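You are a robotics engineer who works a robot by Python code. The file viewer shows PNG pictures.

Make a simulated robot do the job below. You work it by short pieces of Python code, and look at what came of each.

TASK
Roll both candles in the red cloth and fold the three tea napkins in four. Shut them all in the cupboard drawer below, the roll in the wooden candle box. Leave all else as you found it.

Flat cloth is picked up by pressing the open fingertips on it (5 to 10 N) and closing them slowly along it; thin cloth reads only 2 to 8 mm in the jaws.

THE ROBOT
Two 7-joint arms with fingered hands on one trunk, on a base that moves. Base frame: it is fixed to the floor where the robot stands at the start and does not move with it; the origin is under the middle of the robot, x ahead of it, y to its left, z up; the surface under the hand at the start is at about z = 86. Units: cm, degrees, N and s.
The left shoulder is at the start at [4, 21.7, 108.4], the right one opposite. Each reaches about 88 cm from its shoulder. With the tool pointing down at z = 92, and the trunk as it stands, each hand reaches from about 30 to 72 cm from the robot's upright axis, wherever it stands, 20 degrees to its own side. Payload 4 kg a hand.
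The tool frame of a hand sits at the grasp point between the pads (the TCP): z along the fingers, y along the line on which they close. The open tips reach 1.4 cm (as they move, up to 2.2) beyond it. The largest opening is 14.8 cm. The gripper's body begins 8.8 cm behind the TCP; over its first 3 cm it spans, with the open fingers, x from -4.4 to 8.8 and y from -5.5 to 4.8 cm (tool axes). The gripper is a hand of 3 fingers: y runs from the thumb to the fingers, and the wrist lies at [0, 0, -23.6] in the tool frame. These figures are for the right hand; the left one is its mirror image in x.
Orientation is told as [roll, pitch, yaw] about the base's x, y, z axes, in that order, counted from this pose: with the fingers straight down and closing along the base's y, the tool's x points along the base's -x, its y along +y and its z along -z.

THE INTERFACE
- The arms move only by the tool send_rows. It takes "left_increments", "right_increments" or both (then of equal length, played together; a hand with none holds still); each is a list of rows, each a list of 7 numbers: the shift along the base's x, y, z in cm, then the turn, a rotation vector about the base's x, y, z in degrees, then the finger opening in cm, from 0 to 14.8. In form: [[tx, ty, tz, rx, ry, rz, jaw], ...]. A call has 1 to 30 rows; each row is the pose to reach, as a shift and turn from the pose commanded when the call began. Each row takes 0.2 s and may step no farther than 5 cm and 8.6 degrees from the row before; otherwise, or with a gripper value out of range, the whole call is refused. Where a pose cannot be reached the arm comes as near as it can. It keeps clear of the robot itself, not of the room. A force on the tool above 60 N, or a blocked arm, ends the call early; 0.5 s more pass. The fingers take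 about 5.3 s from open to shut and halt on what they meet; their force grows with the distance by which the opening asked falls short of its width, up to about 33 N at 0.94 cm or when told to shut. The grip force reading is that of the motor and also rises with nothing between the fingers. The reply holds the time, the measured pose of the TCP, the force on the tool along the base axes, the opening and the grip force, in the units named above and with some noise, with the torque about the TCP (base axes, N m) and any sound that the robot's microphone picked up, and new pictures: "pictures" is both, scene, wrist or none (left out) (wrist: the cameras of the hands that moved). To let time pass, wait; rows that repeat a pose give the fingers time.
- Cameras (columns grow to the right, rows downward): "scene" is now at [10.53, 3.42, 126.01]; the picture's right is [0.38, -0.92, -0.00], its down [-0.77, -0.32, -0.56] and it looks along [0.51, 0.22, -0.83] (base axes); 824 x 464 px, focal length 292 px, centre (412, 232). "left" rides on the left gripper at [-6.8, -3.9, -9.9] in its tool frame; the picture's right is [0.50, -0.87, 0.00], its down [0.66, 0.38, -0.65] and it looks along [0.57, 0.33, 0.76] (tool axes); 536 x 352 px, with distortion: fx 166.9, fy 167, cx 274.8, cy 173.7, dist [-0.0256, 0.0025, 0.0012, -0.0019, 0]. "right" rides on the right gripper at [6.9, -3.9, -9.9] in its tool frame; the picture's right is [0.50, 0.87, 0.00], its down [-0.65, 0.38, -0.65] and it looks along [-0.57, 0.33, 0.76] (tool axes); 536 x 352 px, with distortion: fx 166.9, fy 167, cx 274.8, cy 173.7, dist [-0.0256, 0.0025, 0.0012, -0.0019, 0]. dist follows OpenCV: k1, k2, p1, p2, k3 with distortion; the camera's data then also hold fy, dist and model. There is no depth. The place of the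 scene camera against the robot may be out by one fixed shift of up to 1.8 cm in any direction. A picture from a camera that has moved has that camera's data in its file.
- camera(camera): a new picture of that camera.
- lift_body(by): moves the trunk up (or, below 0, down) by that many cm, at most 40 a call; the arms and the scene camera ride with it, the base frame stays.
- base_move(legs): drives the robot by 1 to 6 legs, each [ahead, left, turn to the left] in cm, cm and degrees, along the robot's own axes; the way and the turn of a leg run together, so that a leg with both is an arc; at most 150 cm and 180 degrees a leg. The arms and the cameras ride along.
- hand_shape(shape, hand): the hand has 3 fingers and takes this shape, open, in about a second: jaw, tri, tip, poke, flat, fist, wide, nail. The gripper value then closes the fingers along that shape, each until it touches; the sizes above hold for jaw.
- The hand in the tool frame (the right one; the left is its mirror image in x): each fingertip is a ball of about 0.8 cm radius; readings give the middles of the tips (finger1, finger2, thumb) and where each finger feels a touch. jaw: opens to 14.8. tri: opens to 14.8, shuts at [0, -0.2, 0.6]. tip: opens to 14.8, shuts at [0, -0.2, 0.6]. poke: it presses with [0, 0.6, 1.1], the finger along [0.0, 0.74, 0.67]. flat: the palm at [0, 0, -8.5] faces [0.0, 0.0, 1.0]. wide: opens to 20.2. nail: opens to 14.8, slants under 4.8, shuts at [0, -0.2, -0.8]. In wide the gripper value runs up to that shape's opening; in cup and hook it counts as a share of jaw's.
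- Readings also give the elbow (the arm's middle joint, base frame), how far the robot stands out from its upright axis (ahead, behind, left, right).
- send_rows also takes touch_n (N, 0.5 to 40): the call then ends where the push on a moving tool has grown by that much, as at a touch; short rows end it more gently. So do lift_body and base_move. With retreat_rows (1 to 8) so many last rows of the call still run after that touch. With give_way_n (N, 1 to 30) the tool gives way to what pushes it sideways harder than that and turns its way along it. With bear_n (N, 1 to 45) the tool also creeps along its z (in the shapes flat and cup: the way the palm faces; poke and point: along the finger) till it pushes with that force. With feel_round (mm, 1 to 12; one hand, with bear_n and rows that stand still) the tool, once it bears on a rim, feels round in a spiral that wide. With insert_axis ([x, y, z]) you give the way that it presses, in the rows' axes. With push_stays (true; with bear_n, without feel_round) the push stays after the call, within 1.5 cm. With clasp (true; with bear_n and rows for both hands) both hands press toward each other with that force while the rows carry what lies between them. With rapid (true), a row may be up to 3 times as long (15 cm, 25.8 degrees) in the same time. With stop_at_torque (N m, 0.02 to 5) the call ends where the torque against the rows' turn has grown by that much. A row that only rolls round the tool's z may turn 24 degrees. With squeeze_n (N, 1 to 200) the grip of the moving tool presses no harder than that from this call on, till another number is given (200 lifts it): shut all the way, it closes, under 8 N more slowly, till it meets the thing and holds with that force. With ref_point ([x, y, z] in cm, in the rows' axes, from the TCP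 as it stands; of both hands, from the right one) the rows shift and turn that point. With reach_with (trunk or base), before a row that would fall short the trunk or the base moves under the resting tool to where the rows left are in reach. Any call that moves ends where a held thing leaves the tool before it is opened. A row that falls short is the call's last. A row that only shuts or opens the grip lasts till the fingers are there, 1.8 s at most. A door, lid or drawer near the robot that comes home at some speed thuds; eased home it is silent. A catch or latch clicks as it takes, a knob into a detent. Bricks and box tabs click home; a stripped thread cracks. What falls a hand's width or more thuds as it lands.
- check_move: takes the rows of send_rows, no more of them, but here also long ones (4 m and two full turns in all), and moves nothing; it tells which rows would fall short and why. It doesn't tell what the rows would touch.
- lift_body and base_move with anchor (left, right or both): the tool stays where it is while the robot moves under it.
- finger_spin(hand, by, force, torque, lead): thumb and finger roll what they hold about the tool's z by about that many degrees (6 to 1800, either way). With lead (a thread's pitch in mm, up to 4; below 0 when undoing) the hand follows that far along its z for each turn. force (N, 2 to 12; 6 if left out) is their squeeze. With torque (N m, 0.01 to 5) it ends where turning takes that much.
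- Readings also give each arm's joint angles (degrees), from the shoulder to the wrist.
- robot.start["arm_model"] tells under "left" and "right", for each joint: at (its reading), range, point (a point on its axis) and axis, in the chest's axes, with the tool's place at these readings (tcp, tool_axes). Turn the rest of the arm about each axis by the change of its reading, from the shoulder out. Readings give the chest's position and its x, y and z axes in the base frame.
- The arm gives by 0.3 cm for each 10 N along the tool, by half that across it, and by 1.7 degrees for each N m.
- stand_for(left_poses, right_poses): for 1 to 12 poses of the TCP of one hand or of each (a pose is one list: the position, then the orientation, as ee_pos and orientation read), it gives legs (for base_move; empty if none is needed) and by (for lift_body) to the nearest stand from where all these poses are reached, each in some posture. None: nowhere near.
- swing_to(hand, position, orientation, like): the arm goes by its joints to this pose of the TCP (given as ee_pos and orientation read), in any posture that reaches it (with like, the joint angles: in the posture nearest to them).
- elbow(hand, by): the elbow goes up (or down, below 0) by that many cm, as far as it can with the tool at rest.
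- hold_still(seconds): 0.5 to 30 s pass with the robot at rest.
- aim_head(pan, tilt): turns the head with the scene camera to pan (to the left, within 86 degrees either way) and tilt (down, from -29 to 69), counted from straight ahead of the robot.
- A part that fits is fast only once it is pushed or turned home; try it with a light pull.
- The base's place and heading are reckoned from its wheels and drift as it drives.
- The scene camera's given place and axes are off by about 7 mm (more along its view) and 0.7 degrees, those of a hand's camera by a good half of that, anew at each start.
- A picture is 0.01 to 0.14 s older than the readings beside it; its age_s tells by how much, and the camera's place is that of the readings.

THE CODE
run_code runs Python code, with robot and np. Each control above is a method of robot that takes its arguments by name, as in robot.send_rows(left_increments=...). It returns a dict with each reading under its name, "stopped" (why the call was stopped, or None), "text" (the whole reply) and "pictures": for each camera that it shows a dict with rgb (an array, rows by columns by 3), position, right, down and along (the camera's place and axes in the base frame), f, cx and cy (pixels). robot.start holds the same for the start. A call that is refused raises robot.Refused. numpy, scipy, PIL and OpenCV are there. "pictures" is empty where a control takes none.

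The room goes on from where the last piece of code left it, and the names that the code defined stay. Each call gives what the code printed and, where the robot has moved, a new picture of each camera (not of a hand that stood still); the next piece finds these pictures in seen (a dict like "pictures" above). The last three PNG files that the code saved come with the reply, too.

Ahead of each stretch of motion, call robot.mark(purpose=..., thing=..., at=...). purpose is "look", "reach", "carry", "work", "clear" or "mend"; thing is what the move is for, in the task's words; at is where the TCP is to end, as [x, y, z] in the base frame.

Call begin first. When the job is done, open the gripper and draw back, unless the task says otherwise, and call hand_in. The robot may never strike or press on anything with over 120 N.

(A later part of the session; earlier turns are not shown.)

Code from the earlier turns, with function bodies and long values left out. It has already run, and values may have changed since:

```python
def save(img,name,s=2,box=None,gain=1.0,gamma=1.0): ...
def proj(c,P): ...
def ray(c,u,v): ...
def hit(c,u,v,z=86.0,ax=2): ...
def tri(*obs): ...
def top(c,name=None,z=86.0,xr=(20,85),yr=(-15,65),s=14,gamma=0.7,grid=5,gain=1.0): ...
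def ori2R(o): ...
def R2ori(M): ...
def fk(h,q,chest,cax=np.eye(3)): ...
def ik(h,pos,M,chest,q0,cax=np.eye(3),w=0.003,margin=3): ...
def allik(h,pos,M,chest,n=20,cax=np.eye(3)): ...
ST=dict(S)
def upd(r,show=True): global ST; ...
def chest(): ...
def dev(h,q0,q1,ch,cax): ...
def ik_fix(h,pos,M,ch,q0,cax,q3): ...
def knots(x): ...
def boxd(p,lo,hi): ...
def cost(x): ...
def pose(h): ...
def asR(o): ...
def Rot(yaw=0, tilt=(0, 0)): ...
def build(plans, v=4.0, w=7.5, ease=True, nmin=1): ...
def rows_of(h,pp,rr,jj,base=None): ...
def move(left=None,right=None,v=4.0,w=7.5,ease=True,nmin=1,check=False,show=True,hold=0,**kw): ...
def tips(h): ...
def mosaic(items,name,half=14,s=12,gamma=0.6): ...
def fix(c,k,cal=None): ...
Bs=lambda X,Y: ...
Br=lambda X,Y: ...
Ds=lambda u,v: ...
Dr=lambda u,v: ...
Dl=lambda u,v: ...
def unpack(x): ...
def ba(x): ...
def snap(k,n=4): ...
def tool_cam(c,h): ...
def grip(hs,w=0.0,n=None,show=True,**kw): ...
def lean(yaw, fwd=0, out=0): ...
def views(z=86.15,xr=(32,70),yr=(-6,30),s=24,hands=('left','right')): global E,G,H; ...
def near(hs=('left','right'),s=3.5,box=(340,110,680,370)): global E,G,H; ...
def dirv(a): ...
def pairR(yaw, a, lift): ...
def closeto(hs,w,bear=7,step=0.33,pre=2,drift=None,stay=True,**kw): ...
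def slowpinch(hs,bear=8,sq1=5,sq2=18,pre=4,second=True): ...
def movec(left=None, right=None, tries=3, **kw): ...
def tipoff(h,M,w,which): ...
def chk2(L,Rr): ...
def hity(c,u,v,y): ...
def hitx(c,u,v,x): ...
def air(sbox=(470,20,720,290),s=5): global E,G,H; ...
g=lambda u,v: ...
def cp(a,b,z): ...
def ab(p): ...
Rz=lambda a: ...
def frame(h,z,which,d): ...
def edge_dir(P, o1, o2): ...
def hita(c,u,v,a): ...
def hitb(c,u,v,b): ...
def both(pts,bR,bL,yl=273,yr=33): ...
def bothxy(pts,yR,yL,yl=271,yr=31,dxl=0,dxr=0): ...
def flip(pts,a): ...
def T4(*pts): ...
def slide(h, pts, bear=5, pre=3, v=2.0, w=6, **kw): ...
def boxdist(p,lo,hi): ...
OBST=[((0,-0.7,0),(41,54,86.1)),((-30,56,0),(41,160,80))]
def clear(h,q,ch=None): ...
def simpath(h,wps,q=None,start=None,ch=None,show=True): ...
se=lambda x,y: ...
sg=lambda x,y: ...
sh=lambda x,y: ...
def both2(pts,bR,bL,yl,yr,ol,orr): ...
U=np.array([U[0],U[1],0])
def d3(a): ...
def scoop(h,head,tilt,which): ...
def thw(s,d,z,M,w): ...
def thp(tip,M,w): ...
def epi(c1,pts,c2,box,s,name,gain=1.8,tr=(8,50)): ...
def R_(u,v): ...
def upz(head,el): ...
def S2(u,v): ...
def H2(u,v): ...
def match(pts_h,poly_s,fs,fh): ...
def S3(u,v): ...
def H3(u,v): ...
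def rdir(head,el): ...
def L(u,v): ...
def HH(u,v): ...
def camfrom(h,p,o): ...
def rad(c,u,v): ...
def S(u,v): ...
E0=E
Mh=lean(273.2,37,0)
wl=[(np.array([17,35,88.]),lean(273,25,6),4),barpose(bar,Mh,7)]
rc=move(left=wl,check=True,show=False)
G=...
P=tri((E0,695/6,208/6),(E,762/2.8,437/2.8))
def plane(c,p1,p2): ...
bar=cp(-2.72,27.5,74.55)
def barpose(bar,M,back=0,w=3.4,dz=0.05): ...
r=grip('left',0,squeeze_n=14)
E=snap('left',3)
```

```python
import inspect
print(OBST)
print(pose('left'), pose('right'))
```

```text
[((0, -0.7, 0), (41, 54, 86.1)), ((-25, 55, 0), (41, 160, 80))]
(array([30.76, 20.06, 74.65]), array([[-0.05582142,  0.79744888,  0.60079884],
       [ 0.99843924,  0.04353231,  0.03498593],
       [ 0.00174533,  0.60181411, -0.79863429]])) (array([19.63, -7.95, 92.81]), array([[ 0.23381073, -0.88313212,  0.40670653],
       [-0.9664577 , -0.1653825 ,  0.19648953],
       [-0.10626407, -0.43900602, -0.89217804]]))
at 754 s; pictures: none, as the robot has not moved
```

```python
G=snap('scene'); E=snap('left'); H=snap('right')
save(G,'g.png',2,gamma=0.8); save(E,'e.png',2,gamma=0.8); save(H,'h.png',2,gamma=0.8)
print(tips('left')); print({k:v for k,v in ST.items() if k not in ('text',)})
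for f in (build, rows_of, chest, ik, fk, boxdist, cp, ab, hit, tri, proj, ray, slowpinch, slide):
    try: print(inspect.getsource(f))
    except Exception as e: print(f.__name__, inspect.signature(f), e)
```

```text
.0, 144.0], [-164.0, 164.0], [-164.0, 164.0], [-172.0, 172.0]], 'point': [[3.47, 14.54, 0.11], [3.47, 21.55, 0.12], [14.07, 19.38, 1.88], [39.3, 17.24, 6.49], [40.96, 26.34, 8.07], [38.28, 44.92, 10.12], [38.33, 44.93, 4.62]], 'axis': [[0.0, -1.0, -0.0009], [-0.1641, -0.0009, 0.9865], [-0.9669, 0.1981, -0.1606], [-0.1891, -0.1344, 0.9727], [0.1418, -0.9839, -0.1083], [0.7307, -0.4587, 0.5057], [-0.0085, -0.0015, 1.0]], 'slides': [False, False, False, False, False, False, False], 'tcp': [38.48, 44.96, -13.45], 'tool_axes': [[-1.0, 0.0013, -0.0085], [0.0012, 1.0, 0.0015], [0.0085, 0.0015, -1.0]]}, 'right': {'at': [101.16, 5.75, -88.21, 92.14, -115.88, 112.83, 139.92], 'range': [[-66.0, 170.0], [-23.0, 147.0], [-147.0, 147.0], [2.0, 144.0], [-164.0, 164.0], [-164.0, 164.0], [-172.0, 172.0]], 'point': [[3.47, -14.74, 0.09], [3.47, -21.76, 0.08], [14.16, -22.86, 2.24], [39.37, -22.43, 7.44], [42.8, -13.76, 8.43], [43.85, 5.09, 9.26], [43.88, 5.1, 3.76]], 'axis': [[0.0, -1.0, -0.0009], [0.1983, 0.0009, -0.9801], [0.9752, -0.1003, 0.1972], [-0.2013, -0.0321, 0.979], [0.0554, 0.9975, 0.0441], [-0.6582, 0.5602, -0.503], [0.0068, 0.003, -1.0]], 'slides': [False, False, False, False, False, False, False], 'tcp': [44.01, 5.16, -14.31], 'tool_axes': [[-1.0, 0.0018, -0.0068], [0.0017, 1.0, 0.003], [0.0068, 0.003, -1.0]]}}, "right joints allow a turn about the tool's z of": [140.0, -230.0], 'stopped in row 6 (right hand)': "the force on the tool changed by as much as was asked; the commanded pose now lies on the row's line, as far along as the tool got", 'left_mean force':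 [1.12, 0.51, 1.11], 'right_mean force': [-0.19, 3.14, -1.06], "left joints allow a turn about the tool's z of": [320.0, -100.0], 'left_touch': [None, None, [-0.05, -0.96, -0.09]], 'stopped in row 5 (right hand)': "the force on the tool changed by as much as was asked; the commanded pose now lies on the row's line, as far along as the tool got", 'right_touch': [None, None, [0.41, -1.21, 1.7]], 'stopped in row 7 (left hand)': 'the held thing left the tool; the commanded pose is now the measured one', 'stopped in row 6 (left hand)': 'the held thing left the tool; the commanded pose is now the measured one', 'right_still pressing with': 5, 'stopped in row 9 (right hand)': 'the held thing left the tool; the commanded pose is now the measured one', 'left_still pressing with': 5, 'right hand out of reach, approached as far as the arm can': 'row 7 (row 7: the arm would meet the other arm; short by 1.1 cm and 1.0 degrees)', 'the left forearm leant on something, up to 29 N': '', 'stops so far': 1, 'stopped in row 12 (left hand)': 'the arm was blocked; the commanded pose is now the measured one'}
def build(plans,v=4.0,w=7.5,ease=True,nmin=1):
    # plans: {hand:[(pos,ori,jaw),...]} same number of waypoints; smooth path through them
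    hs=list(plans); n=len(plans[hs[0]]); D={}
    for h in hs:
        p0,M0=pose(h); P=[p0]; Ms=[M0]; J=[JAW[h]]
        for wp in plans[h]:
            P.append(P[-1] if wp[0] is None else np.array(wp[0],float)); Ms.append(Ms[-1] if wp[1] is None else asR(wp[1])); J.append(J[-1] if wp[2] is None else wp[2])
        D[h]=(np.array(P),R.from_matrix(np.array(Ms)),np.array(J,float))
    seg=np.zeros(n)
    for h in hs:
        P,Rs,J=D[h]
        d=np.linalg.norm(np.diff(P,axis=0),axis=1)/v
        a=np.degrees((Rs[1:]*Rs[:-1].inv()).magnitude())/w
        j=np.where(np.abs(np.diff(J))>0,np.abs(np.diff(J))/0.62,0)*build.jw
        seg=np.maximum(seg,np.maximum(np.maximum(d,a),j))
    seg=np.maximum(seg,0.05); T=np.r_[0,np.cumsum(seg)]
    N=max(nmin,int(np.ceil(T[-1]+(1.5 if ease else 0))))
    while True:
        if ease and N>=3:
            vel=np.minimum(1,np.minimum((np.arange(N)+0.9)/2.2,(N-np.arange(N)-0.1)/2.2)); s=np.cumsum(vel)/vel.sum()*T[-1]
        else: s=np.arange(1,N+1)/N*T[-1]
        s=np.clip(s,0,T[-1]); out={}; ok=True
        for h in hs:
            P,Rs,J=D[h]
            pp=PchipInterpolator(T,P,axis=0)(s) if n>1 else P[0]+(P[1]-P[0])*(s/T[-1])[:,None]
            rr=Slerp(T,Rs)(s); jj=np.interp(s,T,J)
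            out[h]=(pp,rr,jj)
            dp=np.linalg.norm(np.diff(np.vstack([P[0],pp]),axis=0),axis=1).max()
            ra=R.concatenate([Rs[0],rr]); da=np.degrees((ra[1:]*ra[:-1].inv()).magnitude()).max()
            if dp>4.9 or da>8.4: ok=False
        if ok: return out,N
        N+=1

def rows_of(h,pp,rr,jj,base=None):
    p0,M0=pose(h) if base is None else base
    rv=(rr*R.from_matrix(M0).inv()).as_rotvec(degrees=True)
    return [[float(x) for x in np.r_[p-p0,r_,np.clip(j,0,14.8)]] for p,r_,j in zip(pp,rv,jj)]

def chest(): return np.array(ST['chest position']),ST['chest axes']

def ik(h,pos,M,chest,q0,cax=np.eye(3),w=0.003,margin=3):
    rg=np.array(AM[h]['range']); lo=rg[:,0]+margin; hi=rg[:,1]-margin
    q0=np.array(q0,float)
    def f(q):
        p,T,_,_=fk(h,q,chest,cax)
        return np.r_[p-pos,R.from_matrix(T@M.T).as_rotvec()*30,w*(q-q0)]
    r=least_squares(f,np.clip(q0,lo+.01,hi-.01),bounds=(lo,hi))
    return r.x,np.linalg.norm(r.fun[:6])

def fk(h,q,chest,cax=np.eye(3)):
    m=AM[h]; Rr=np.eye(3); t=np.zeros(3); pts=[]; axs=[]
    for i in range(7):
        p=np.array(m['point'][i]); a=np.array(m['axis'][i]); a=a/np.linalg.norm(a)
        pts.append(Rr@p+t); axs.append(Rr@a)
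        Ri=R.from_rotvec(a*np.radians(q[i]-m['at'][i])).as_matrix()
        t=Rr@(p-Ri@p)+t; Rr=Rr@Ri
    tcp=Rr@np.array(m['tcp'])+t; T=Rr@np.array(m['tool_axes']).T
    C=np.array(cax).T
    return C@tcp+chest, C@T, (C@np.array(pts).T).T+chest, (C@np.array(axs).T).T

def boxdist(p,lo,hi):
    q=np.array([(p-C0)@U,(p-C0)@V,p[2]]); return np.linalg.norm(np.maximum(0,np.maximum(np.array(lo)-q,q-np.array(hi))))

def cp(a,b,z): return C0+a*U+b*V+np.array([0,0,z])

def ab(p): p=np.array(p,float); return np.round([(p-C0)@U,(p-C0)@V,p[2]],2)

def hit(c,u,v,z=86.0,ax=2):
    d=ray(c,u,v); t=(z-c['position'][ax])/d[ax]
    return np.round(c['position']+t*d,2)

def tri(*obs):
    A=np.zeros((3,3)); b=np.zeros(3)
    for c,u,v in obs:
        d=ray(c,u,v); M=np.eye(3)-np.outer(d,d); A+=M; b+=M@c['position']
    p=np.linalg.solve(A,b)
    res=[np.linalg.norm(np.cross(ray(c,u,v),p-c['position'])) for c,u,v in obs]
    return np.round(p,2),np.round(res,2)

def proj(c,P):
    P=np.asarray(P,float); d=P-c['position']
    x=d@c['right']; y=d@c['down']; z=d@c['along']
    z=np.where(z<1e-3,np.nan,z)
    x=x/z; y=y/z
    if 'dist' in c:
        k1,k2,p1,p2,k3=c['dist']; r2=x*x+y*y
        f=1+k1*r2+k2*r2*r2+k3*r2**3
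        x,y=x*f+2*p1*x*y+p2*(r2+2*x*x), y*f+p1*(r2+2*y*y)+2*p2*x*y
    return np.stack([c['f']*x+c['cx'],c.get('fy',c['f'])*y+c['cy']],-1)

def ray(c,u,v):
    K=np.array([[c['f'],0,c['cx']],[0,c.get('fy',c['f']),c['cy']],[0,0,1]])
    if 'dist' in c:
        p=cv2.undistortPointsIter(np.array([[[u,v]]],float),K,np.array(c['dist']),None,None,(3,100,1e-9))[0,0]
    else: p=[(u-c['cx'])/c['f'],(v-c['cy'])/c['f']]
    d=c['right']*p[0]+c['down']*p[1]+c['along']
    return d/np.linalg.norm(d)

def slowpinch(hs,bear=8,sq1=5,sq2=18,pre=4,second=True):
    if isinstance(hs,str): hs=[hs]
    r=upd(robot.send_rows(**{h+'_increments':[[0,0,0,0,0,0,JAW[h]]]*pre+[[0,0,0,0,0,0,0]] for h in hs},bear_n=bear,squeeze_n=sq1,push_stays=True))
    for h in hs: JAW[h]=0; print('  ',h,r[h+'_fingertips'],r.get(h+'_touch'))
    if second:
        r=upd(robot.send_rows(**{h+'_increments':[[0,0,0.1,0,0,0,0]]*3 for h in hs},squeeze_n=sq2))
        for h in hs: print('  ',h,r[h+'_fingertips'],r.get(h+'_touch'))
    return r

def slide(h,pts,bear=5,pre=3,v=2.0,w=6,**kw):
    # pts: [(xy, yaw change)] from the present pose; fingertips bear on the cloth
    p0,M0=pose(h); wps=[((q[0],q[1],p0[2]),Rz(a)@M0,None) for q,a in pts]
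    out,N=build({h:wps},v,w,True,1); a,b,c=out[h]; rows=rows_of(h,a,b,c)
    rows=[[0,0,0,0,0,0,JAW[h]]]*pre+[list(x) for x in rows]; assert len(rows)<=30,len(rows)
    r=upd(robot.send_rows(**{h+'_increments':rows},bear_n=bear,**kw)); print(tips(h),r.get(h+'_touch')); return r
at 754 s; pictures: g.png, e.png, h.png
```

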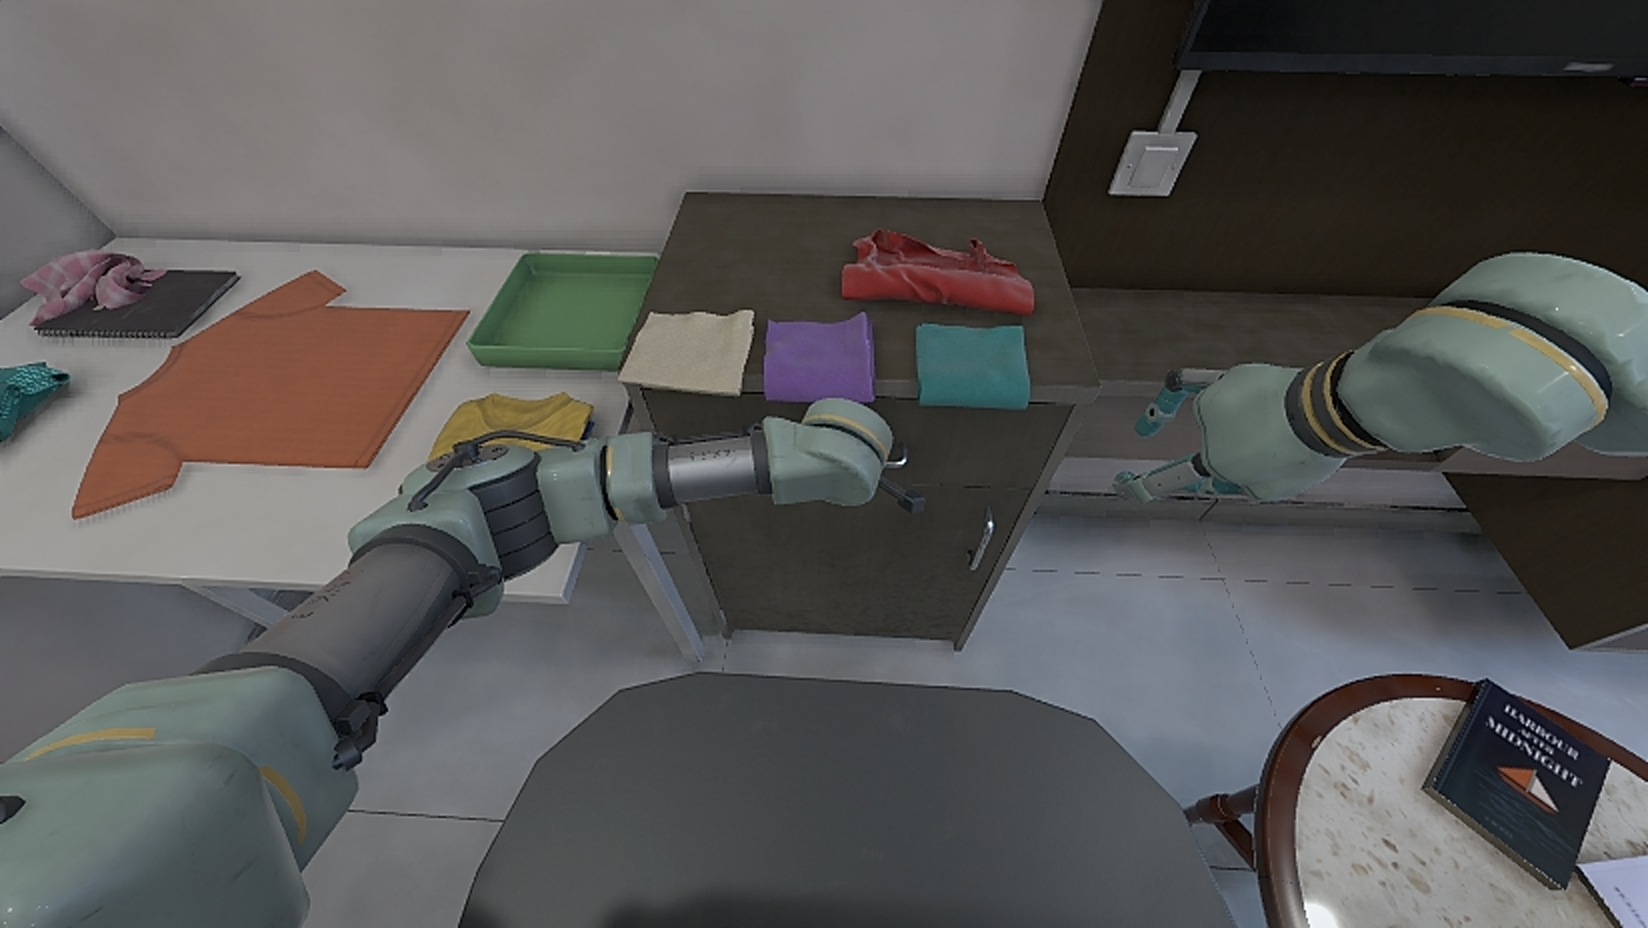

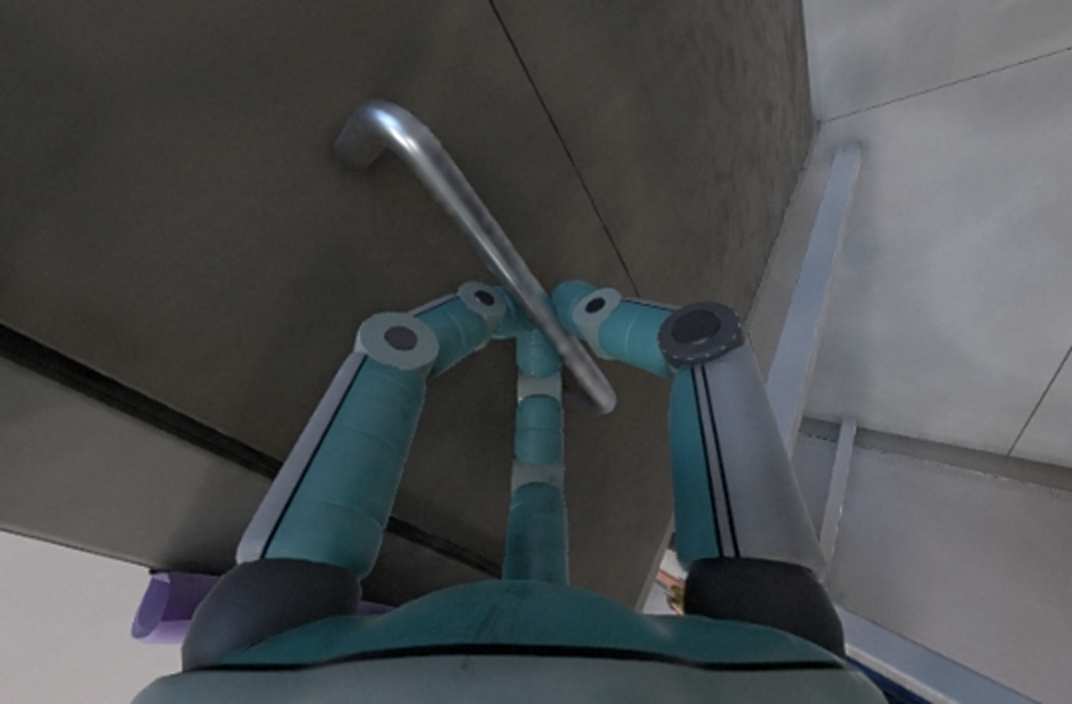

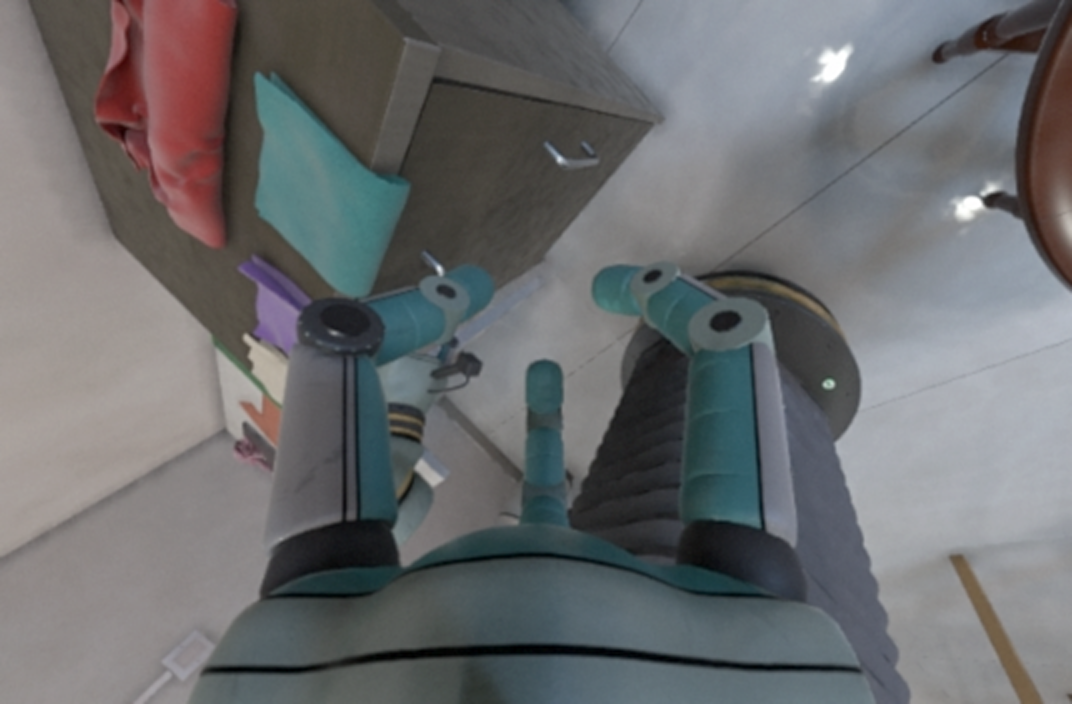

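```python
p,M=pose('left'); bar0=p+M@np.array([0,-0.45,0.05]); print(bar0, ab(bar0))
for ds in ([(10,28),(20,15)],[(12,25),(23,10)],[(12,20),(24,5)]):
    wps=[barpose(bar0-d*U,lean(273.2,f,0),w=0) for d,f in ds]
    simpath('left',wps)
    rc=move(left=wps,v=2,check=True)
print(ST['left_fingertips'], ST['chest position'])
```

```text
[30.43118795 20.04215976 74.33925194] [-2.64 27.53 74.34]
l [20.8 19.5 74.6] q [  54.   17.  -84.  109.   66. -115.  123.] err 0.00 elb [ 4. 46. 94.] wr [10. 19. 95.] clear 14.3
l [10.9 18.9 74.5] q [  56.   17.  -88.  120.   86. -125.  140.] err 0.00 elb [ 5. 46. 95.] wr [ 5. 19. 97.] clear 14.4
12 rows: every row is in reach
left fingertips at the last pose, as now bent (base frame): [[11.2, 18.4, 74.3], [11.1, 19.4, 74.2], [9.7, 18.9, 73.9]]
l [18.8 19.4 74.6] q [  55.   17.  -84.  111.   71. -118.  126.] err 0.00 elb [ 5. 46. 95.] wr [ 9. 19. 96.] clear 14.5
l [ 7.9 18.8 74.5] q [  57.   17.  -90.  122.   92. -124.  143.] err 0.00 elb [ 5. 46. 95.] wr [ 4. 19. 98.] clear 14.7
13 rows: every row is in reach
left fingertips at the last pose, as now bent (base frame): [[8.2, 18.2, 74.2], [8.1, 19.3, 74.2], [6.6, 18.7, 73.9]]
l [18.9 19.4 74.5] q [  57.   17.  -84.  108.   77. -115.  124.] err 0.00 elb [ 5. 46. 96.] wr [11. 19. 97.] clear 15.3
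l [ 6.9 18.7 74.4] q [  59.   17.  -90.  120.   95. -120.  141.] err 0.00 elb [ 6. 46. 96.] wr [ 5. 19. 98.] clear 15.9
14 rows: every row is in reach
left fingertips at the last pose, as now bent (base frame): [[7.2, 18.1, 74.1], [7.0, 19.2, 74.1], [5.6, 18.6, 74.0]]
[[-0.57, 0.31, 0.45], [0.54, 0.18, 0.45], [0.07, -1.34, 0.48]] [-26.29, 14.75, 114.65]
at 754 s; pictures: scene
```

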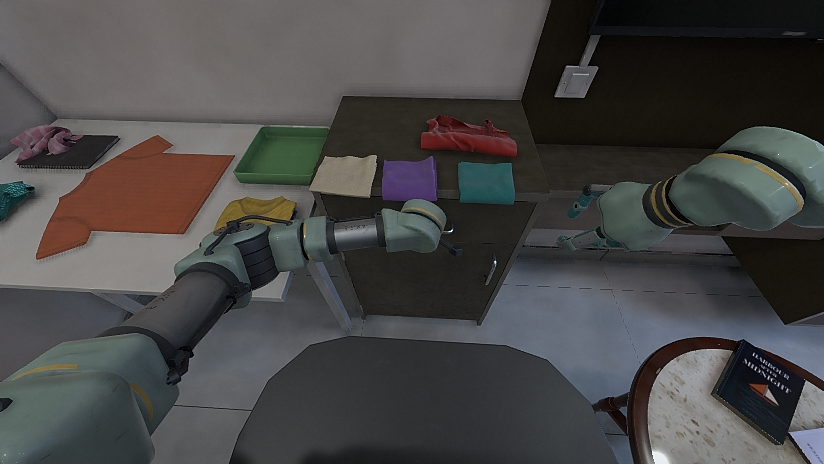

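```python
wps=[barpose(bar0-d*U,lean(273.2,f,0),w=0) for d,f in [(10,28),(21,15)]]
robot.mark(purpose='work',thing='cupboard drawer',at=[float(x) for x in wps[-1][0]])
r=move(left=wps,v=1.3,w=5,give_way_n=10)
print(r['text'][-900:])
G=snap('scene'); E=snap('left'); H=snap('right')
save(G,'g.png',3,box=(220,80,640,400),gamma=0.7); save(E,'e.png',2,gamma=0.7); save(H,'h.png',2,gamma=0.7)
```

```text
t=757.9 stop=None
  l p=[9.87, 18.7, 74.47] o=[15.1, -0.3, -86.6] F=[4.3, -7.0, -2.0] w=0.65 g=13.8 q=[53, 16, -86, 122, 87, -129, 143]
  r p=[19.63, -7.97, 92.8] o=[-26.2, -6.1, 103.6] F=[-0.3, 3.2, -1.0] w=4.37 g=0.1 q=[98, 66, -101, 134, -133, 78, 41]
   ["left joints allow a turn about the tool's z of: [310.0, -20.0]", 'stops so far: 1']
.41, 0.46]]
left_touch: [-, -, [0.01, -1.13, 0.15]]
left_joint angles: [53.4, 16.8, -86.4, 122.0, 87.3, -129.9, 143.8]
left_elbow: [4.0, 46.3, 93.5]
right_ee_pos: [19.63, -7.97, 92.8]
right_orientation: [-26.2, -6.1, 103.6]
right_ft_force: [-0.3, 3.2, -1.0]
right_wrist_torque: [-0.41, -0.08, -0.22]
right_width: 4.37
right_gripper_force: 0.1
right_shape: jaw
right_fingertips: [[2.74, 1.46, 0.62], [-2.6, 1.58, 0.61], [-0.02, -3.06, 0.62]]
right_joint angles: [98.2, 66.6, -101.5, 134.4, -133.6, 78.9, 41.8]
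right_elbow: [-2.2, -37.6, 116.6]
left joints allow a turn about the tool's z of: [310.0, -20.0]
trunk travel left (down, up): [-31.8, 18.8]
robot x, y, heading: [-27.01, 14.95, 3.8]
stands out: [50.0, 28.0, 35.0, 61.0]
chest position: [-26.3, 14.66, 114.65]
chest axes: [[0.9978, 0.066, -0.0048], [-0.066, 0.9978, 0.0022], [0.0049, -0.0019, 1.0]]
head pan, tilt: [3.1, 52.1]
stops so far: 1
at 758 s; pictures: scene, left, g.png, e.png, h.png
```

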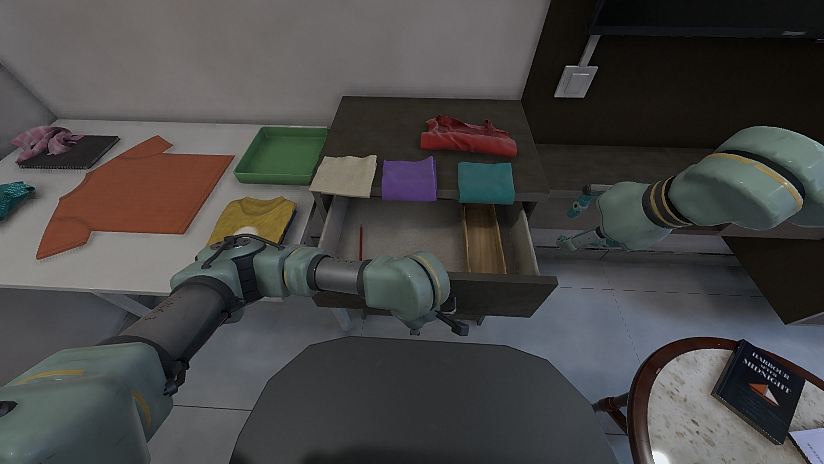

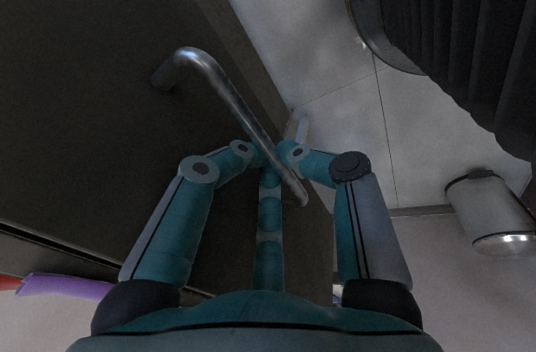

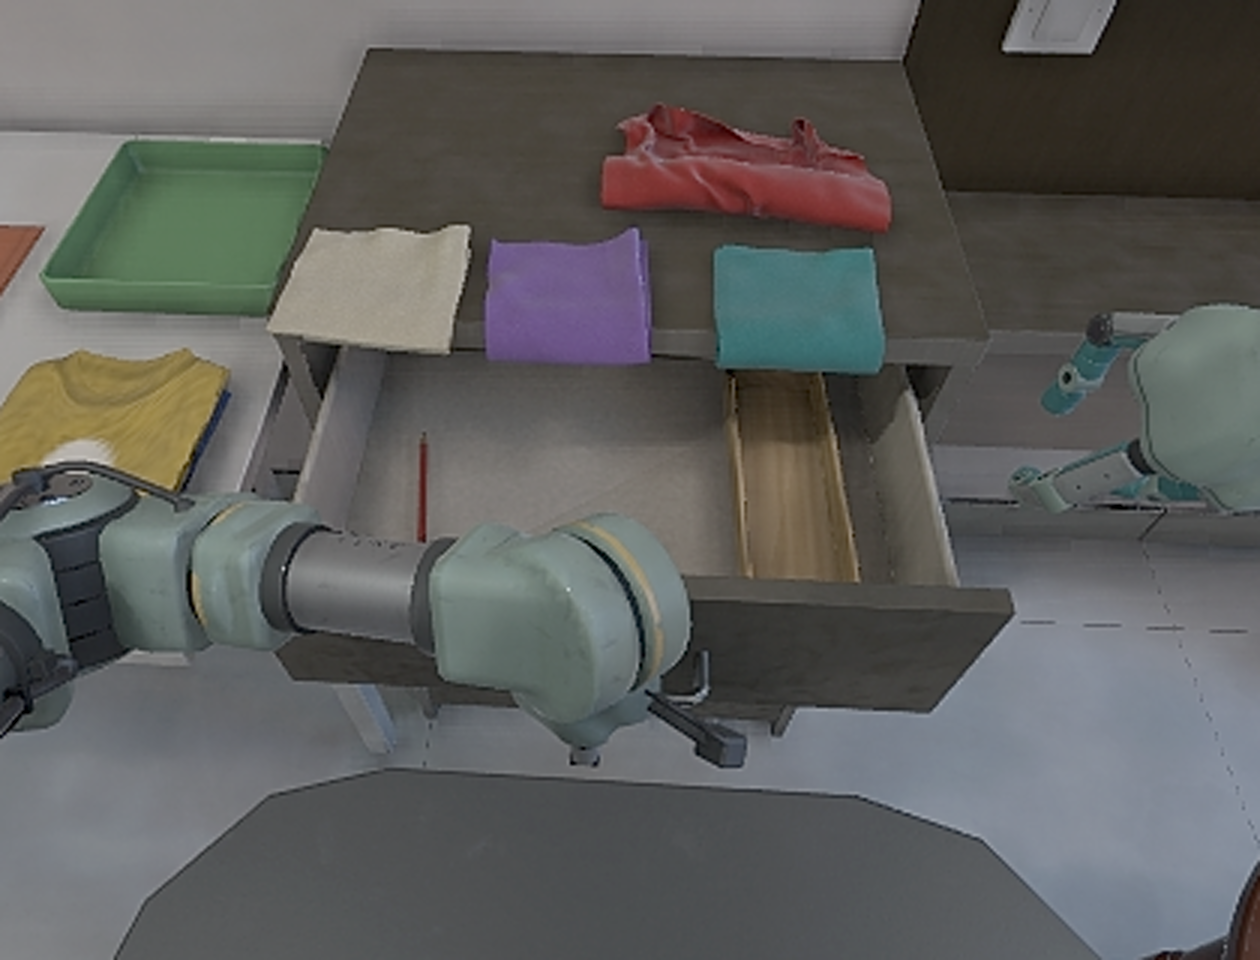

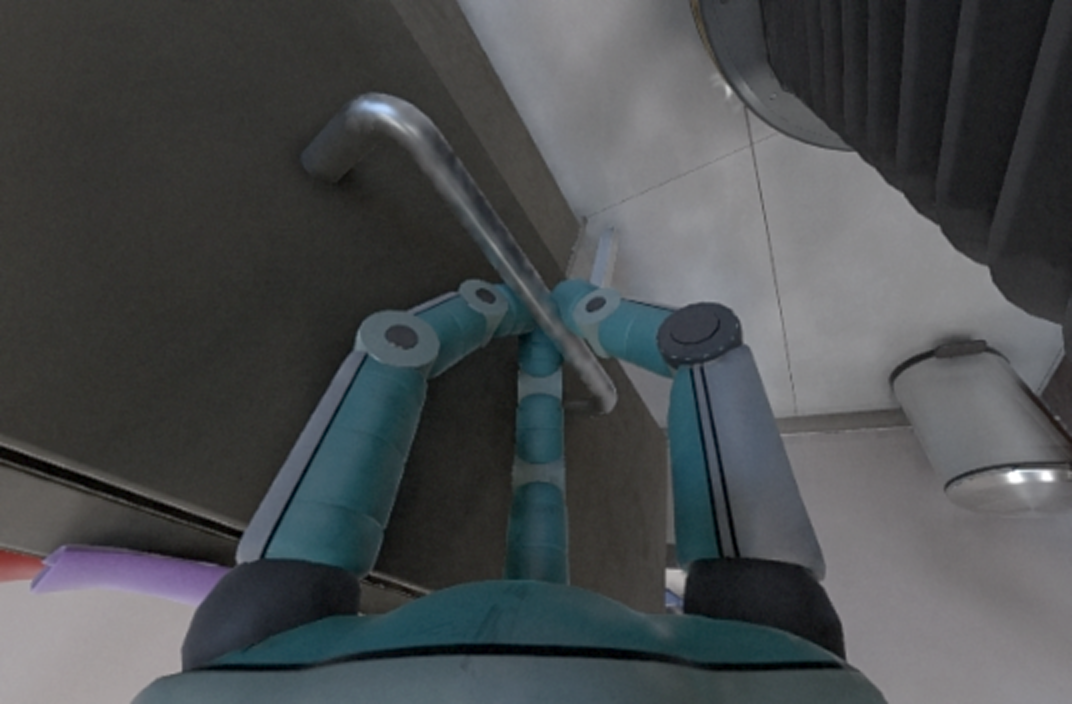

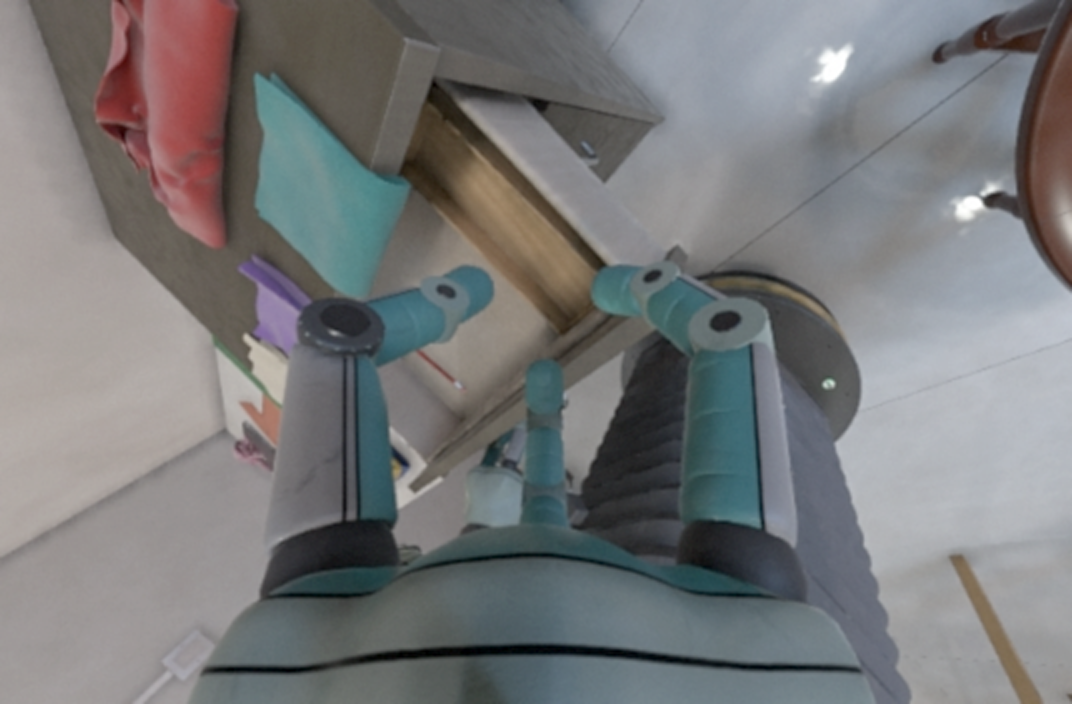

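```python
G=snap('scene',8); H=snap('right',8)
save(G,'g.png',8,box=(440,180,570,300),gamma=0.55); save(H,'h.png',6,box=(180,20,360,200),gamma=0.6); save(G,'g2.png',8,box=(300,180,440,300),gamma=0.55)
print(G['position'],H['position'])
```

```text
[-14.17337353  16.12015506 132.94795332] [ 20.61402129 -16.39609205 103.11348661]
at 758 s; pictures: g.png, h.png, g2.png
```

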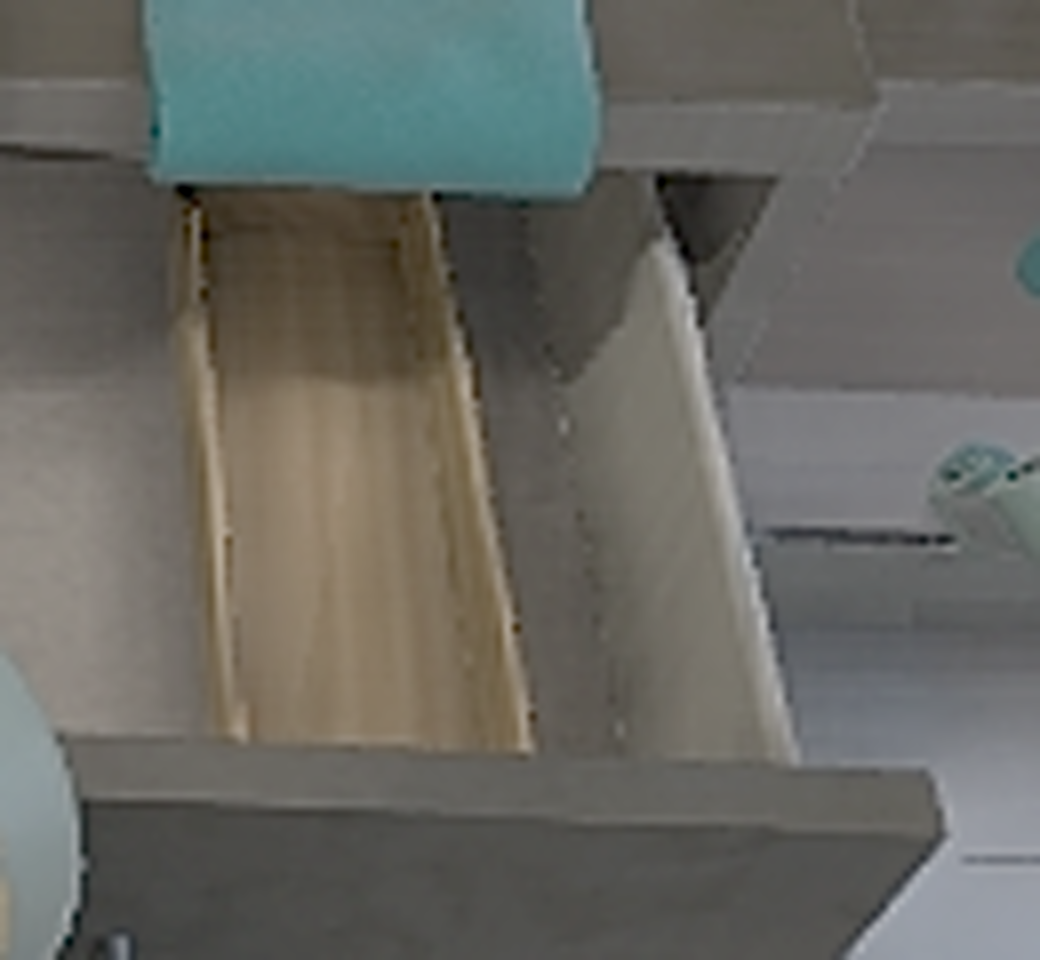

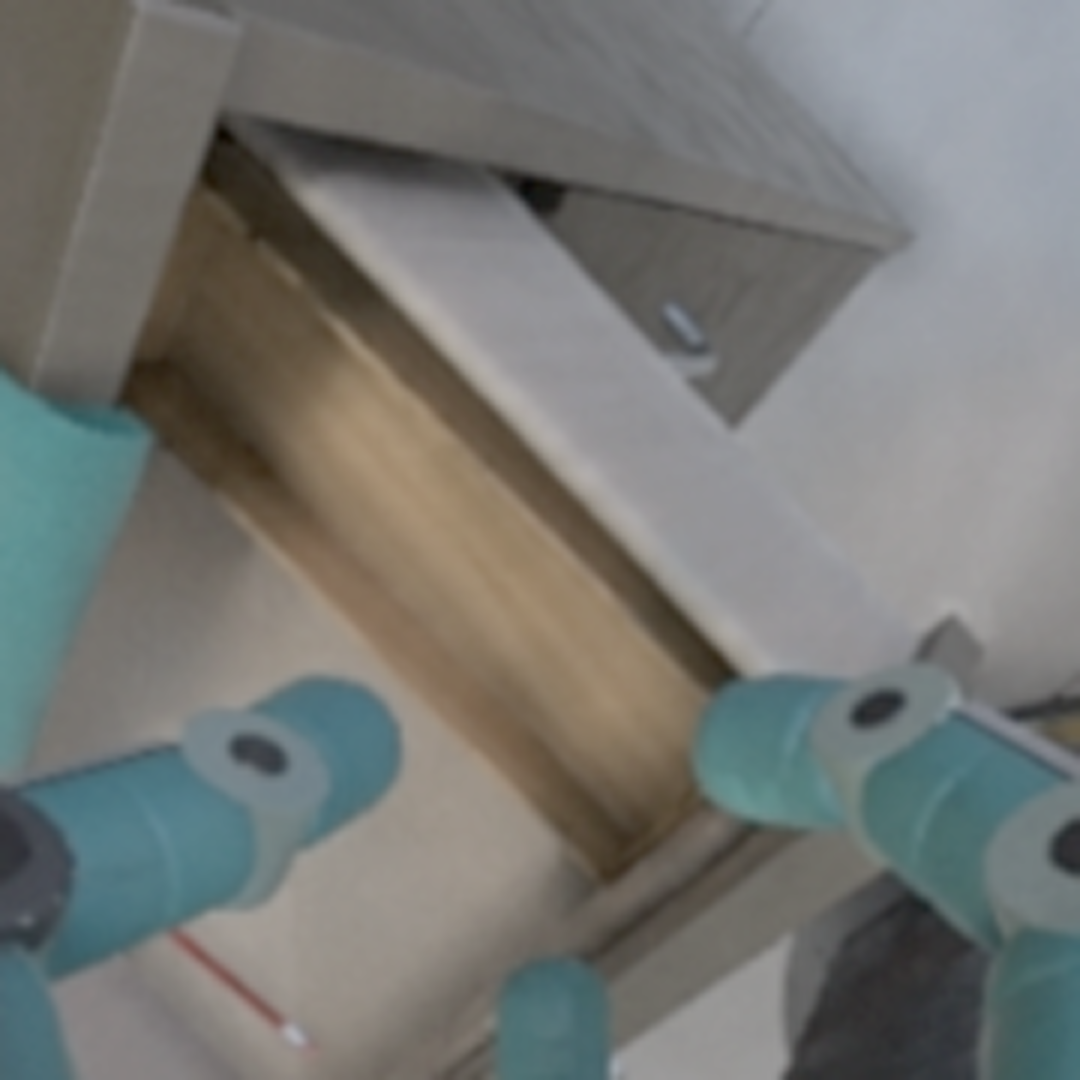

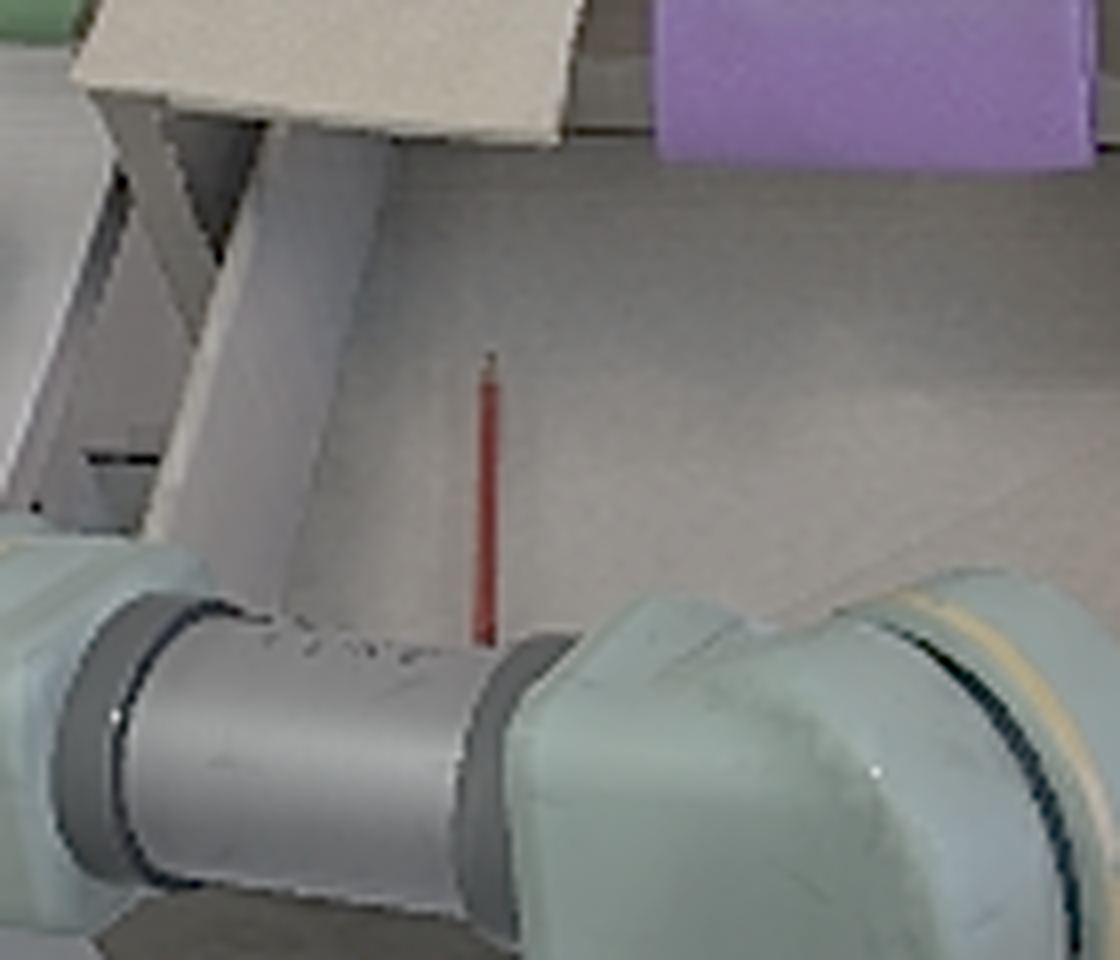

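```python
def px(box,s): return lambda x,y:(box[0]+(x+0.5)/s-0.5,box[1]+(y+0.5)/s-0.5)
g=px((440,180),8); h=px((180,20),6); g2=px((300,180),8)
def lineline(c1,l1,c2,l2):
    n2=np.cross(ray(c2,*l2[0]),ray(c2,*l2[1])); n1=np.cross(ray(c1,*l1[0]),ray(c1,*l1[1])); out=[]
    for q in l1:
        d=ray(c1,*q); t=(c2['position']-c1['position'])@n2/(d@n2); out.append(ab(c1['position']+t*d))
    for q in l2:
        d=ray(c2,*q); t=(c1['position']-c2['position'])@n1/(d@n1); out.append(ab(c2['position']+t*d))
    return np.array(out)
print('box left rim\n',lineline(G,[g(196,210),g(238,735)],H,[h(150,440),h(600,880)]))
print('box right rim\n',lineline(G,[g(428,200),g(528,750)],H,[h(260,245),h(720,690)]))
print('drawer right wall top\n',lineline(G,[g(665,240),g(790,760)],H,[h(290,190),h(750,675)]))
print('box back-left floor',[ab(x) if i==0 else x for i,x in enumerate(tri((G,*g(203,232)),(H,*h(180,360))))])
print('face top corner',[ab(x) if i==0 else x for i,x in enumerate(tri((G,*g(945,835)),(H,*h(955,612))))])
for z in (68,69,70,71):
    print(z,'box floor',ab(hit(G,*g(207,232),z)),ab(hit(G,*g(397,240),z)),ab(hit(G,*g(490,745),z)),ab(hit(H,*h(180,360),z)),ab(hit(H,*h(620,830),z)))
    print('   drawer floor right',ab(hit(G,*g(530,215),z)),ab(hit(G,*g(625,750),z)),'left',ab(hit(G,*g2(390,150),z)),ab(hit(G,*g2(280,610),z)))
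    print('   pencil',ab(hit(G,*g2(490,355),z)),ab(hit(G,*g2(485,645),z)),ab(hit(H,*h(175,935),z)),ab(hit(H,*h(312,1048),z)))
print('face top',[ab(hit(G,*g(*q),82.8)) for q in ((60,737),(925,770),(80,800),(945,835))])
```

```text
box left rim
 [[  8.32  16.09  72.55]
 [-12.12  15.5   71.95]
 [  6.88  16.04  72.51]
 [-16.88  15.36  71.81]]
box right rim
 [[  9.99   7.8   71.81]
 [-11.61   6.76  71.18]
 [  6.43   7.63  71.71]
 [-14.68   6.61  71.09]]
drawer right wall top
 [[  2.6    2.62  78.39]
 [-15.7    2.26  78.51]
 [  1.83   2.6   78.39]
 [-14.87   2.27  78.5 ]]
box back-left floor [array([ 9.98, 15.25, 68.96]), array([0.44, 0.44])]
face top corner [array([-17.04,  -2.01,  77.22]), array([0.13, 0.13])]
68 box floor [11.44 14.96 68.  ] [11.49  7.99 68.  ] [-9.67  6.93 68.  ] [10.12 15.63 68.  ] [-16.12  15.66  68.  ]
   drawer floor right [13.05  2.95 68.  ] [-9.56  2.74 68.  ] left [13.37 50.58 68.  ] [-7.48 49.97 68.  ]
   pencil [ 3.64 44.96 68.  ] [-8.36 42.97 68.  ] [-3.12 44.17 68.  ] [-13.62  42.3   68.  ]
69 box floor [10.53 15.14 69.  ] [10.58  8.26 69.  ] [-10.24   7.22  69.  ] [ 9.42 14.95 69.  ] [-16.07  14.98  69.  ]
   drawer floor right [12.12  3.31 69.  ] [-10.14   3.09  69.  ] left [12.43 50.2  69.  ] [-8.09 49.6  69.  ]
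   pencil [ 2.85 44.67 69.  ] [-8.97 42.72 69.  ] [-3.44 42.68 69.  ] [-13.64  40.86  69.  ]
70 box floor [ 9.63 15.31 70.  ] [ 9.67  8.54 70.  ] [-10.83   7.53  70.  ] [ 8.72 14.27 70.  ] [-16.03  14.3   70.  ]
   drawer floor right [11.19  3.66 70.  ] [-10.72   3.45  70.  ] left [11.5  49.83 70.  ] [-8.71 49.23 70.  ]
   pencil [ 2.07 44.38 70.  ] [-9.56 42.46 70.  ] [-3.77 41.18 70.  ] [-13.67  39.41  70.  ]
71 box floor [ 8.72 15.48 71.  ] [ 8.77  8.82 71.  ] [-11.41   7.82  71.  ] [ 8.02 13.58 71.  ] [-15.98  13.61  71.  ]
   drawer floor right [10.26  4.02 71.  ] [-11.31   3.82  71.  ] left [10.57 49.45 71.  ] [-9.33 48.87 71.  ]
   pencil [ 1.28 44.09 71.  ] [-10.17  42.19  71.  ] [-4.09 39.69 71.  ] [-13.69  37.97  71.  ]
face top [array([-18.74,  21.71,  82.8 ]), array([-18.25,   0.96,  82.8 ]), array([-20.43,  21.24,  82.8 ]), array([-19.98,   0.88,  82.8 ])]
at 758 s; pictures: none, as the robot has not moved
```

```python
p,M=pose('left')
robot.mark(purpose='work',thing='cupboard drawer',at=[float(x) for x in p-9*U])
r=upd(robot.base_move(legs=[[-9,0,0]],touch_n=10))
print(r['text'][:300]); print(ST['robot x, y, heading'],ST['chest position'], ab(pose('left')[0]))
G=snap('scene',8); H=snap('right',6)
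save(G,'g.png',3,box=(220,60,640,380),gamma=0.65); save(H,'h.png',2,gamma=0.7)
```

```text
t=761.1 stop=stopped in leg 1: the force on the tool changed by as much as was asked; the commanded pose now lies on the row's line, as far along as the tool got
  l p=[3.15, 18.4, 74.18] o=[15.6, -0.1, -86.4] F=[4.2, -1.7, 0.3] w=0.67 g=14.0 q=[53, 16, -86, 121, 86, -129, 142]
  r p=[12.46, -8.4, 92.82] o=[-26.3, -6.1, 103.6] F=[0.3, 1.9, -0.9] w=4.37 g=0.0 q=[98, 66, -101, 134, -133, 78, 41]
time_s: 761.1
left_ee_pos: [3.15, 18.4, 74.18]
left_orientation: [15.6, -0.1, -86.4]
left_ft_force: [4.2, -1.7, 0.3]
left_wrist_torque: [0.06, 0.05, 0.02]
left_width: 0.67
left_gripper_force: 14.0
left_shape: jaw
left_fingertips: [[-0.56, 0.26, 0.42], [0.49, 0.06, 0.4], [-0.02, -1.13, 0.45]]
left_to
[-34.23, 14.57, 3.9] [-33.48, 14.29, 114.66] [-29.97  27.42  74.18]
at 761 s; pictures: scene, right, left, g.png, h.png
```

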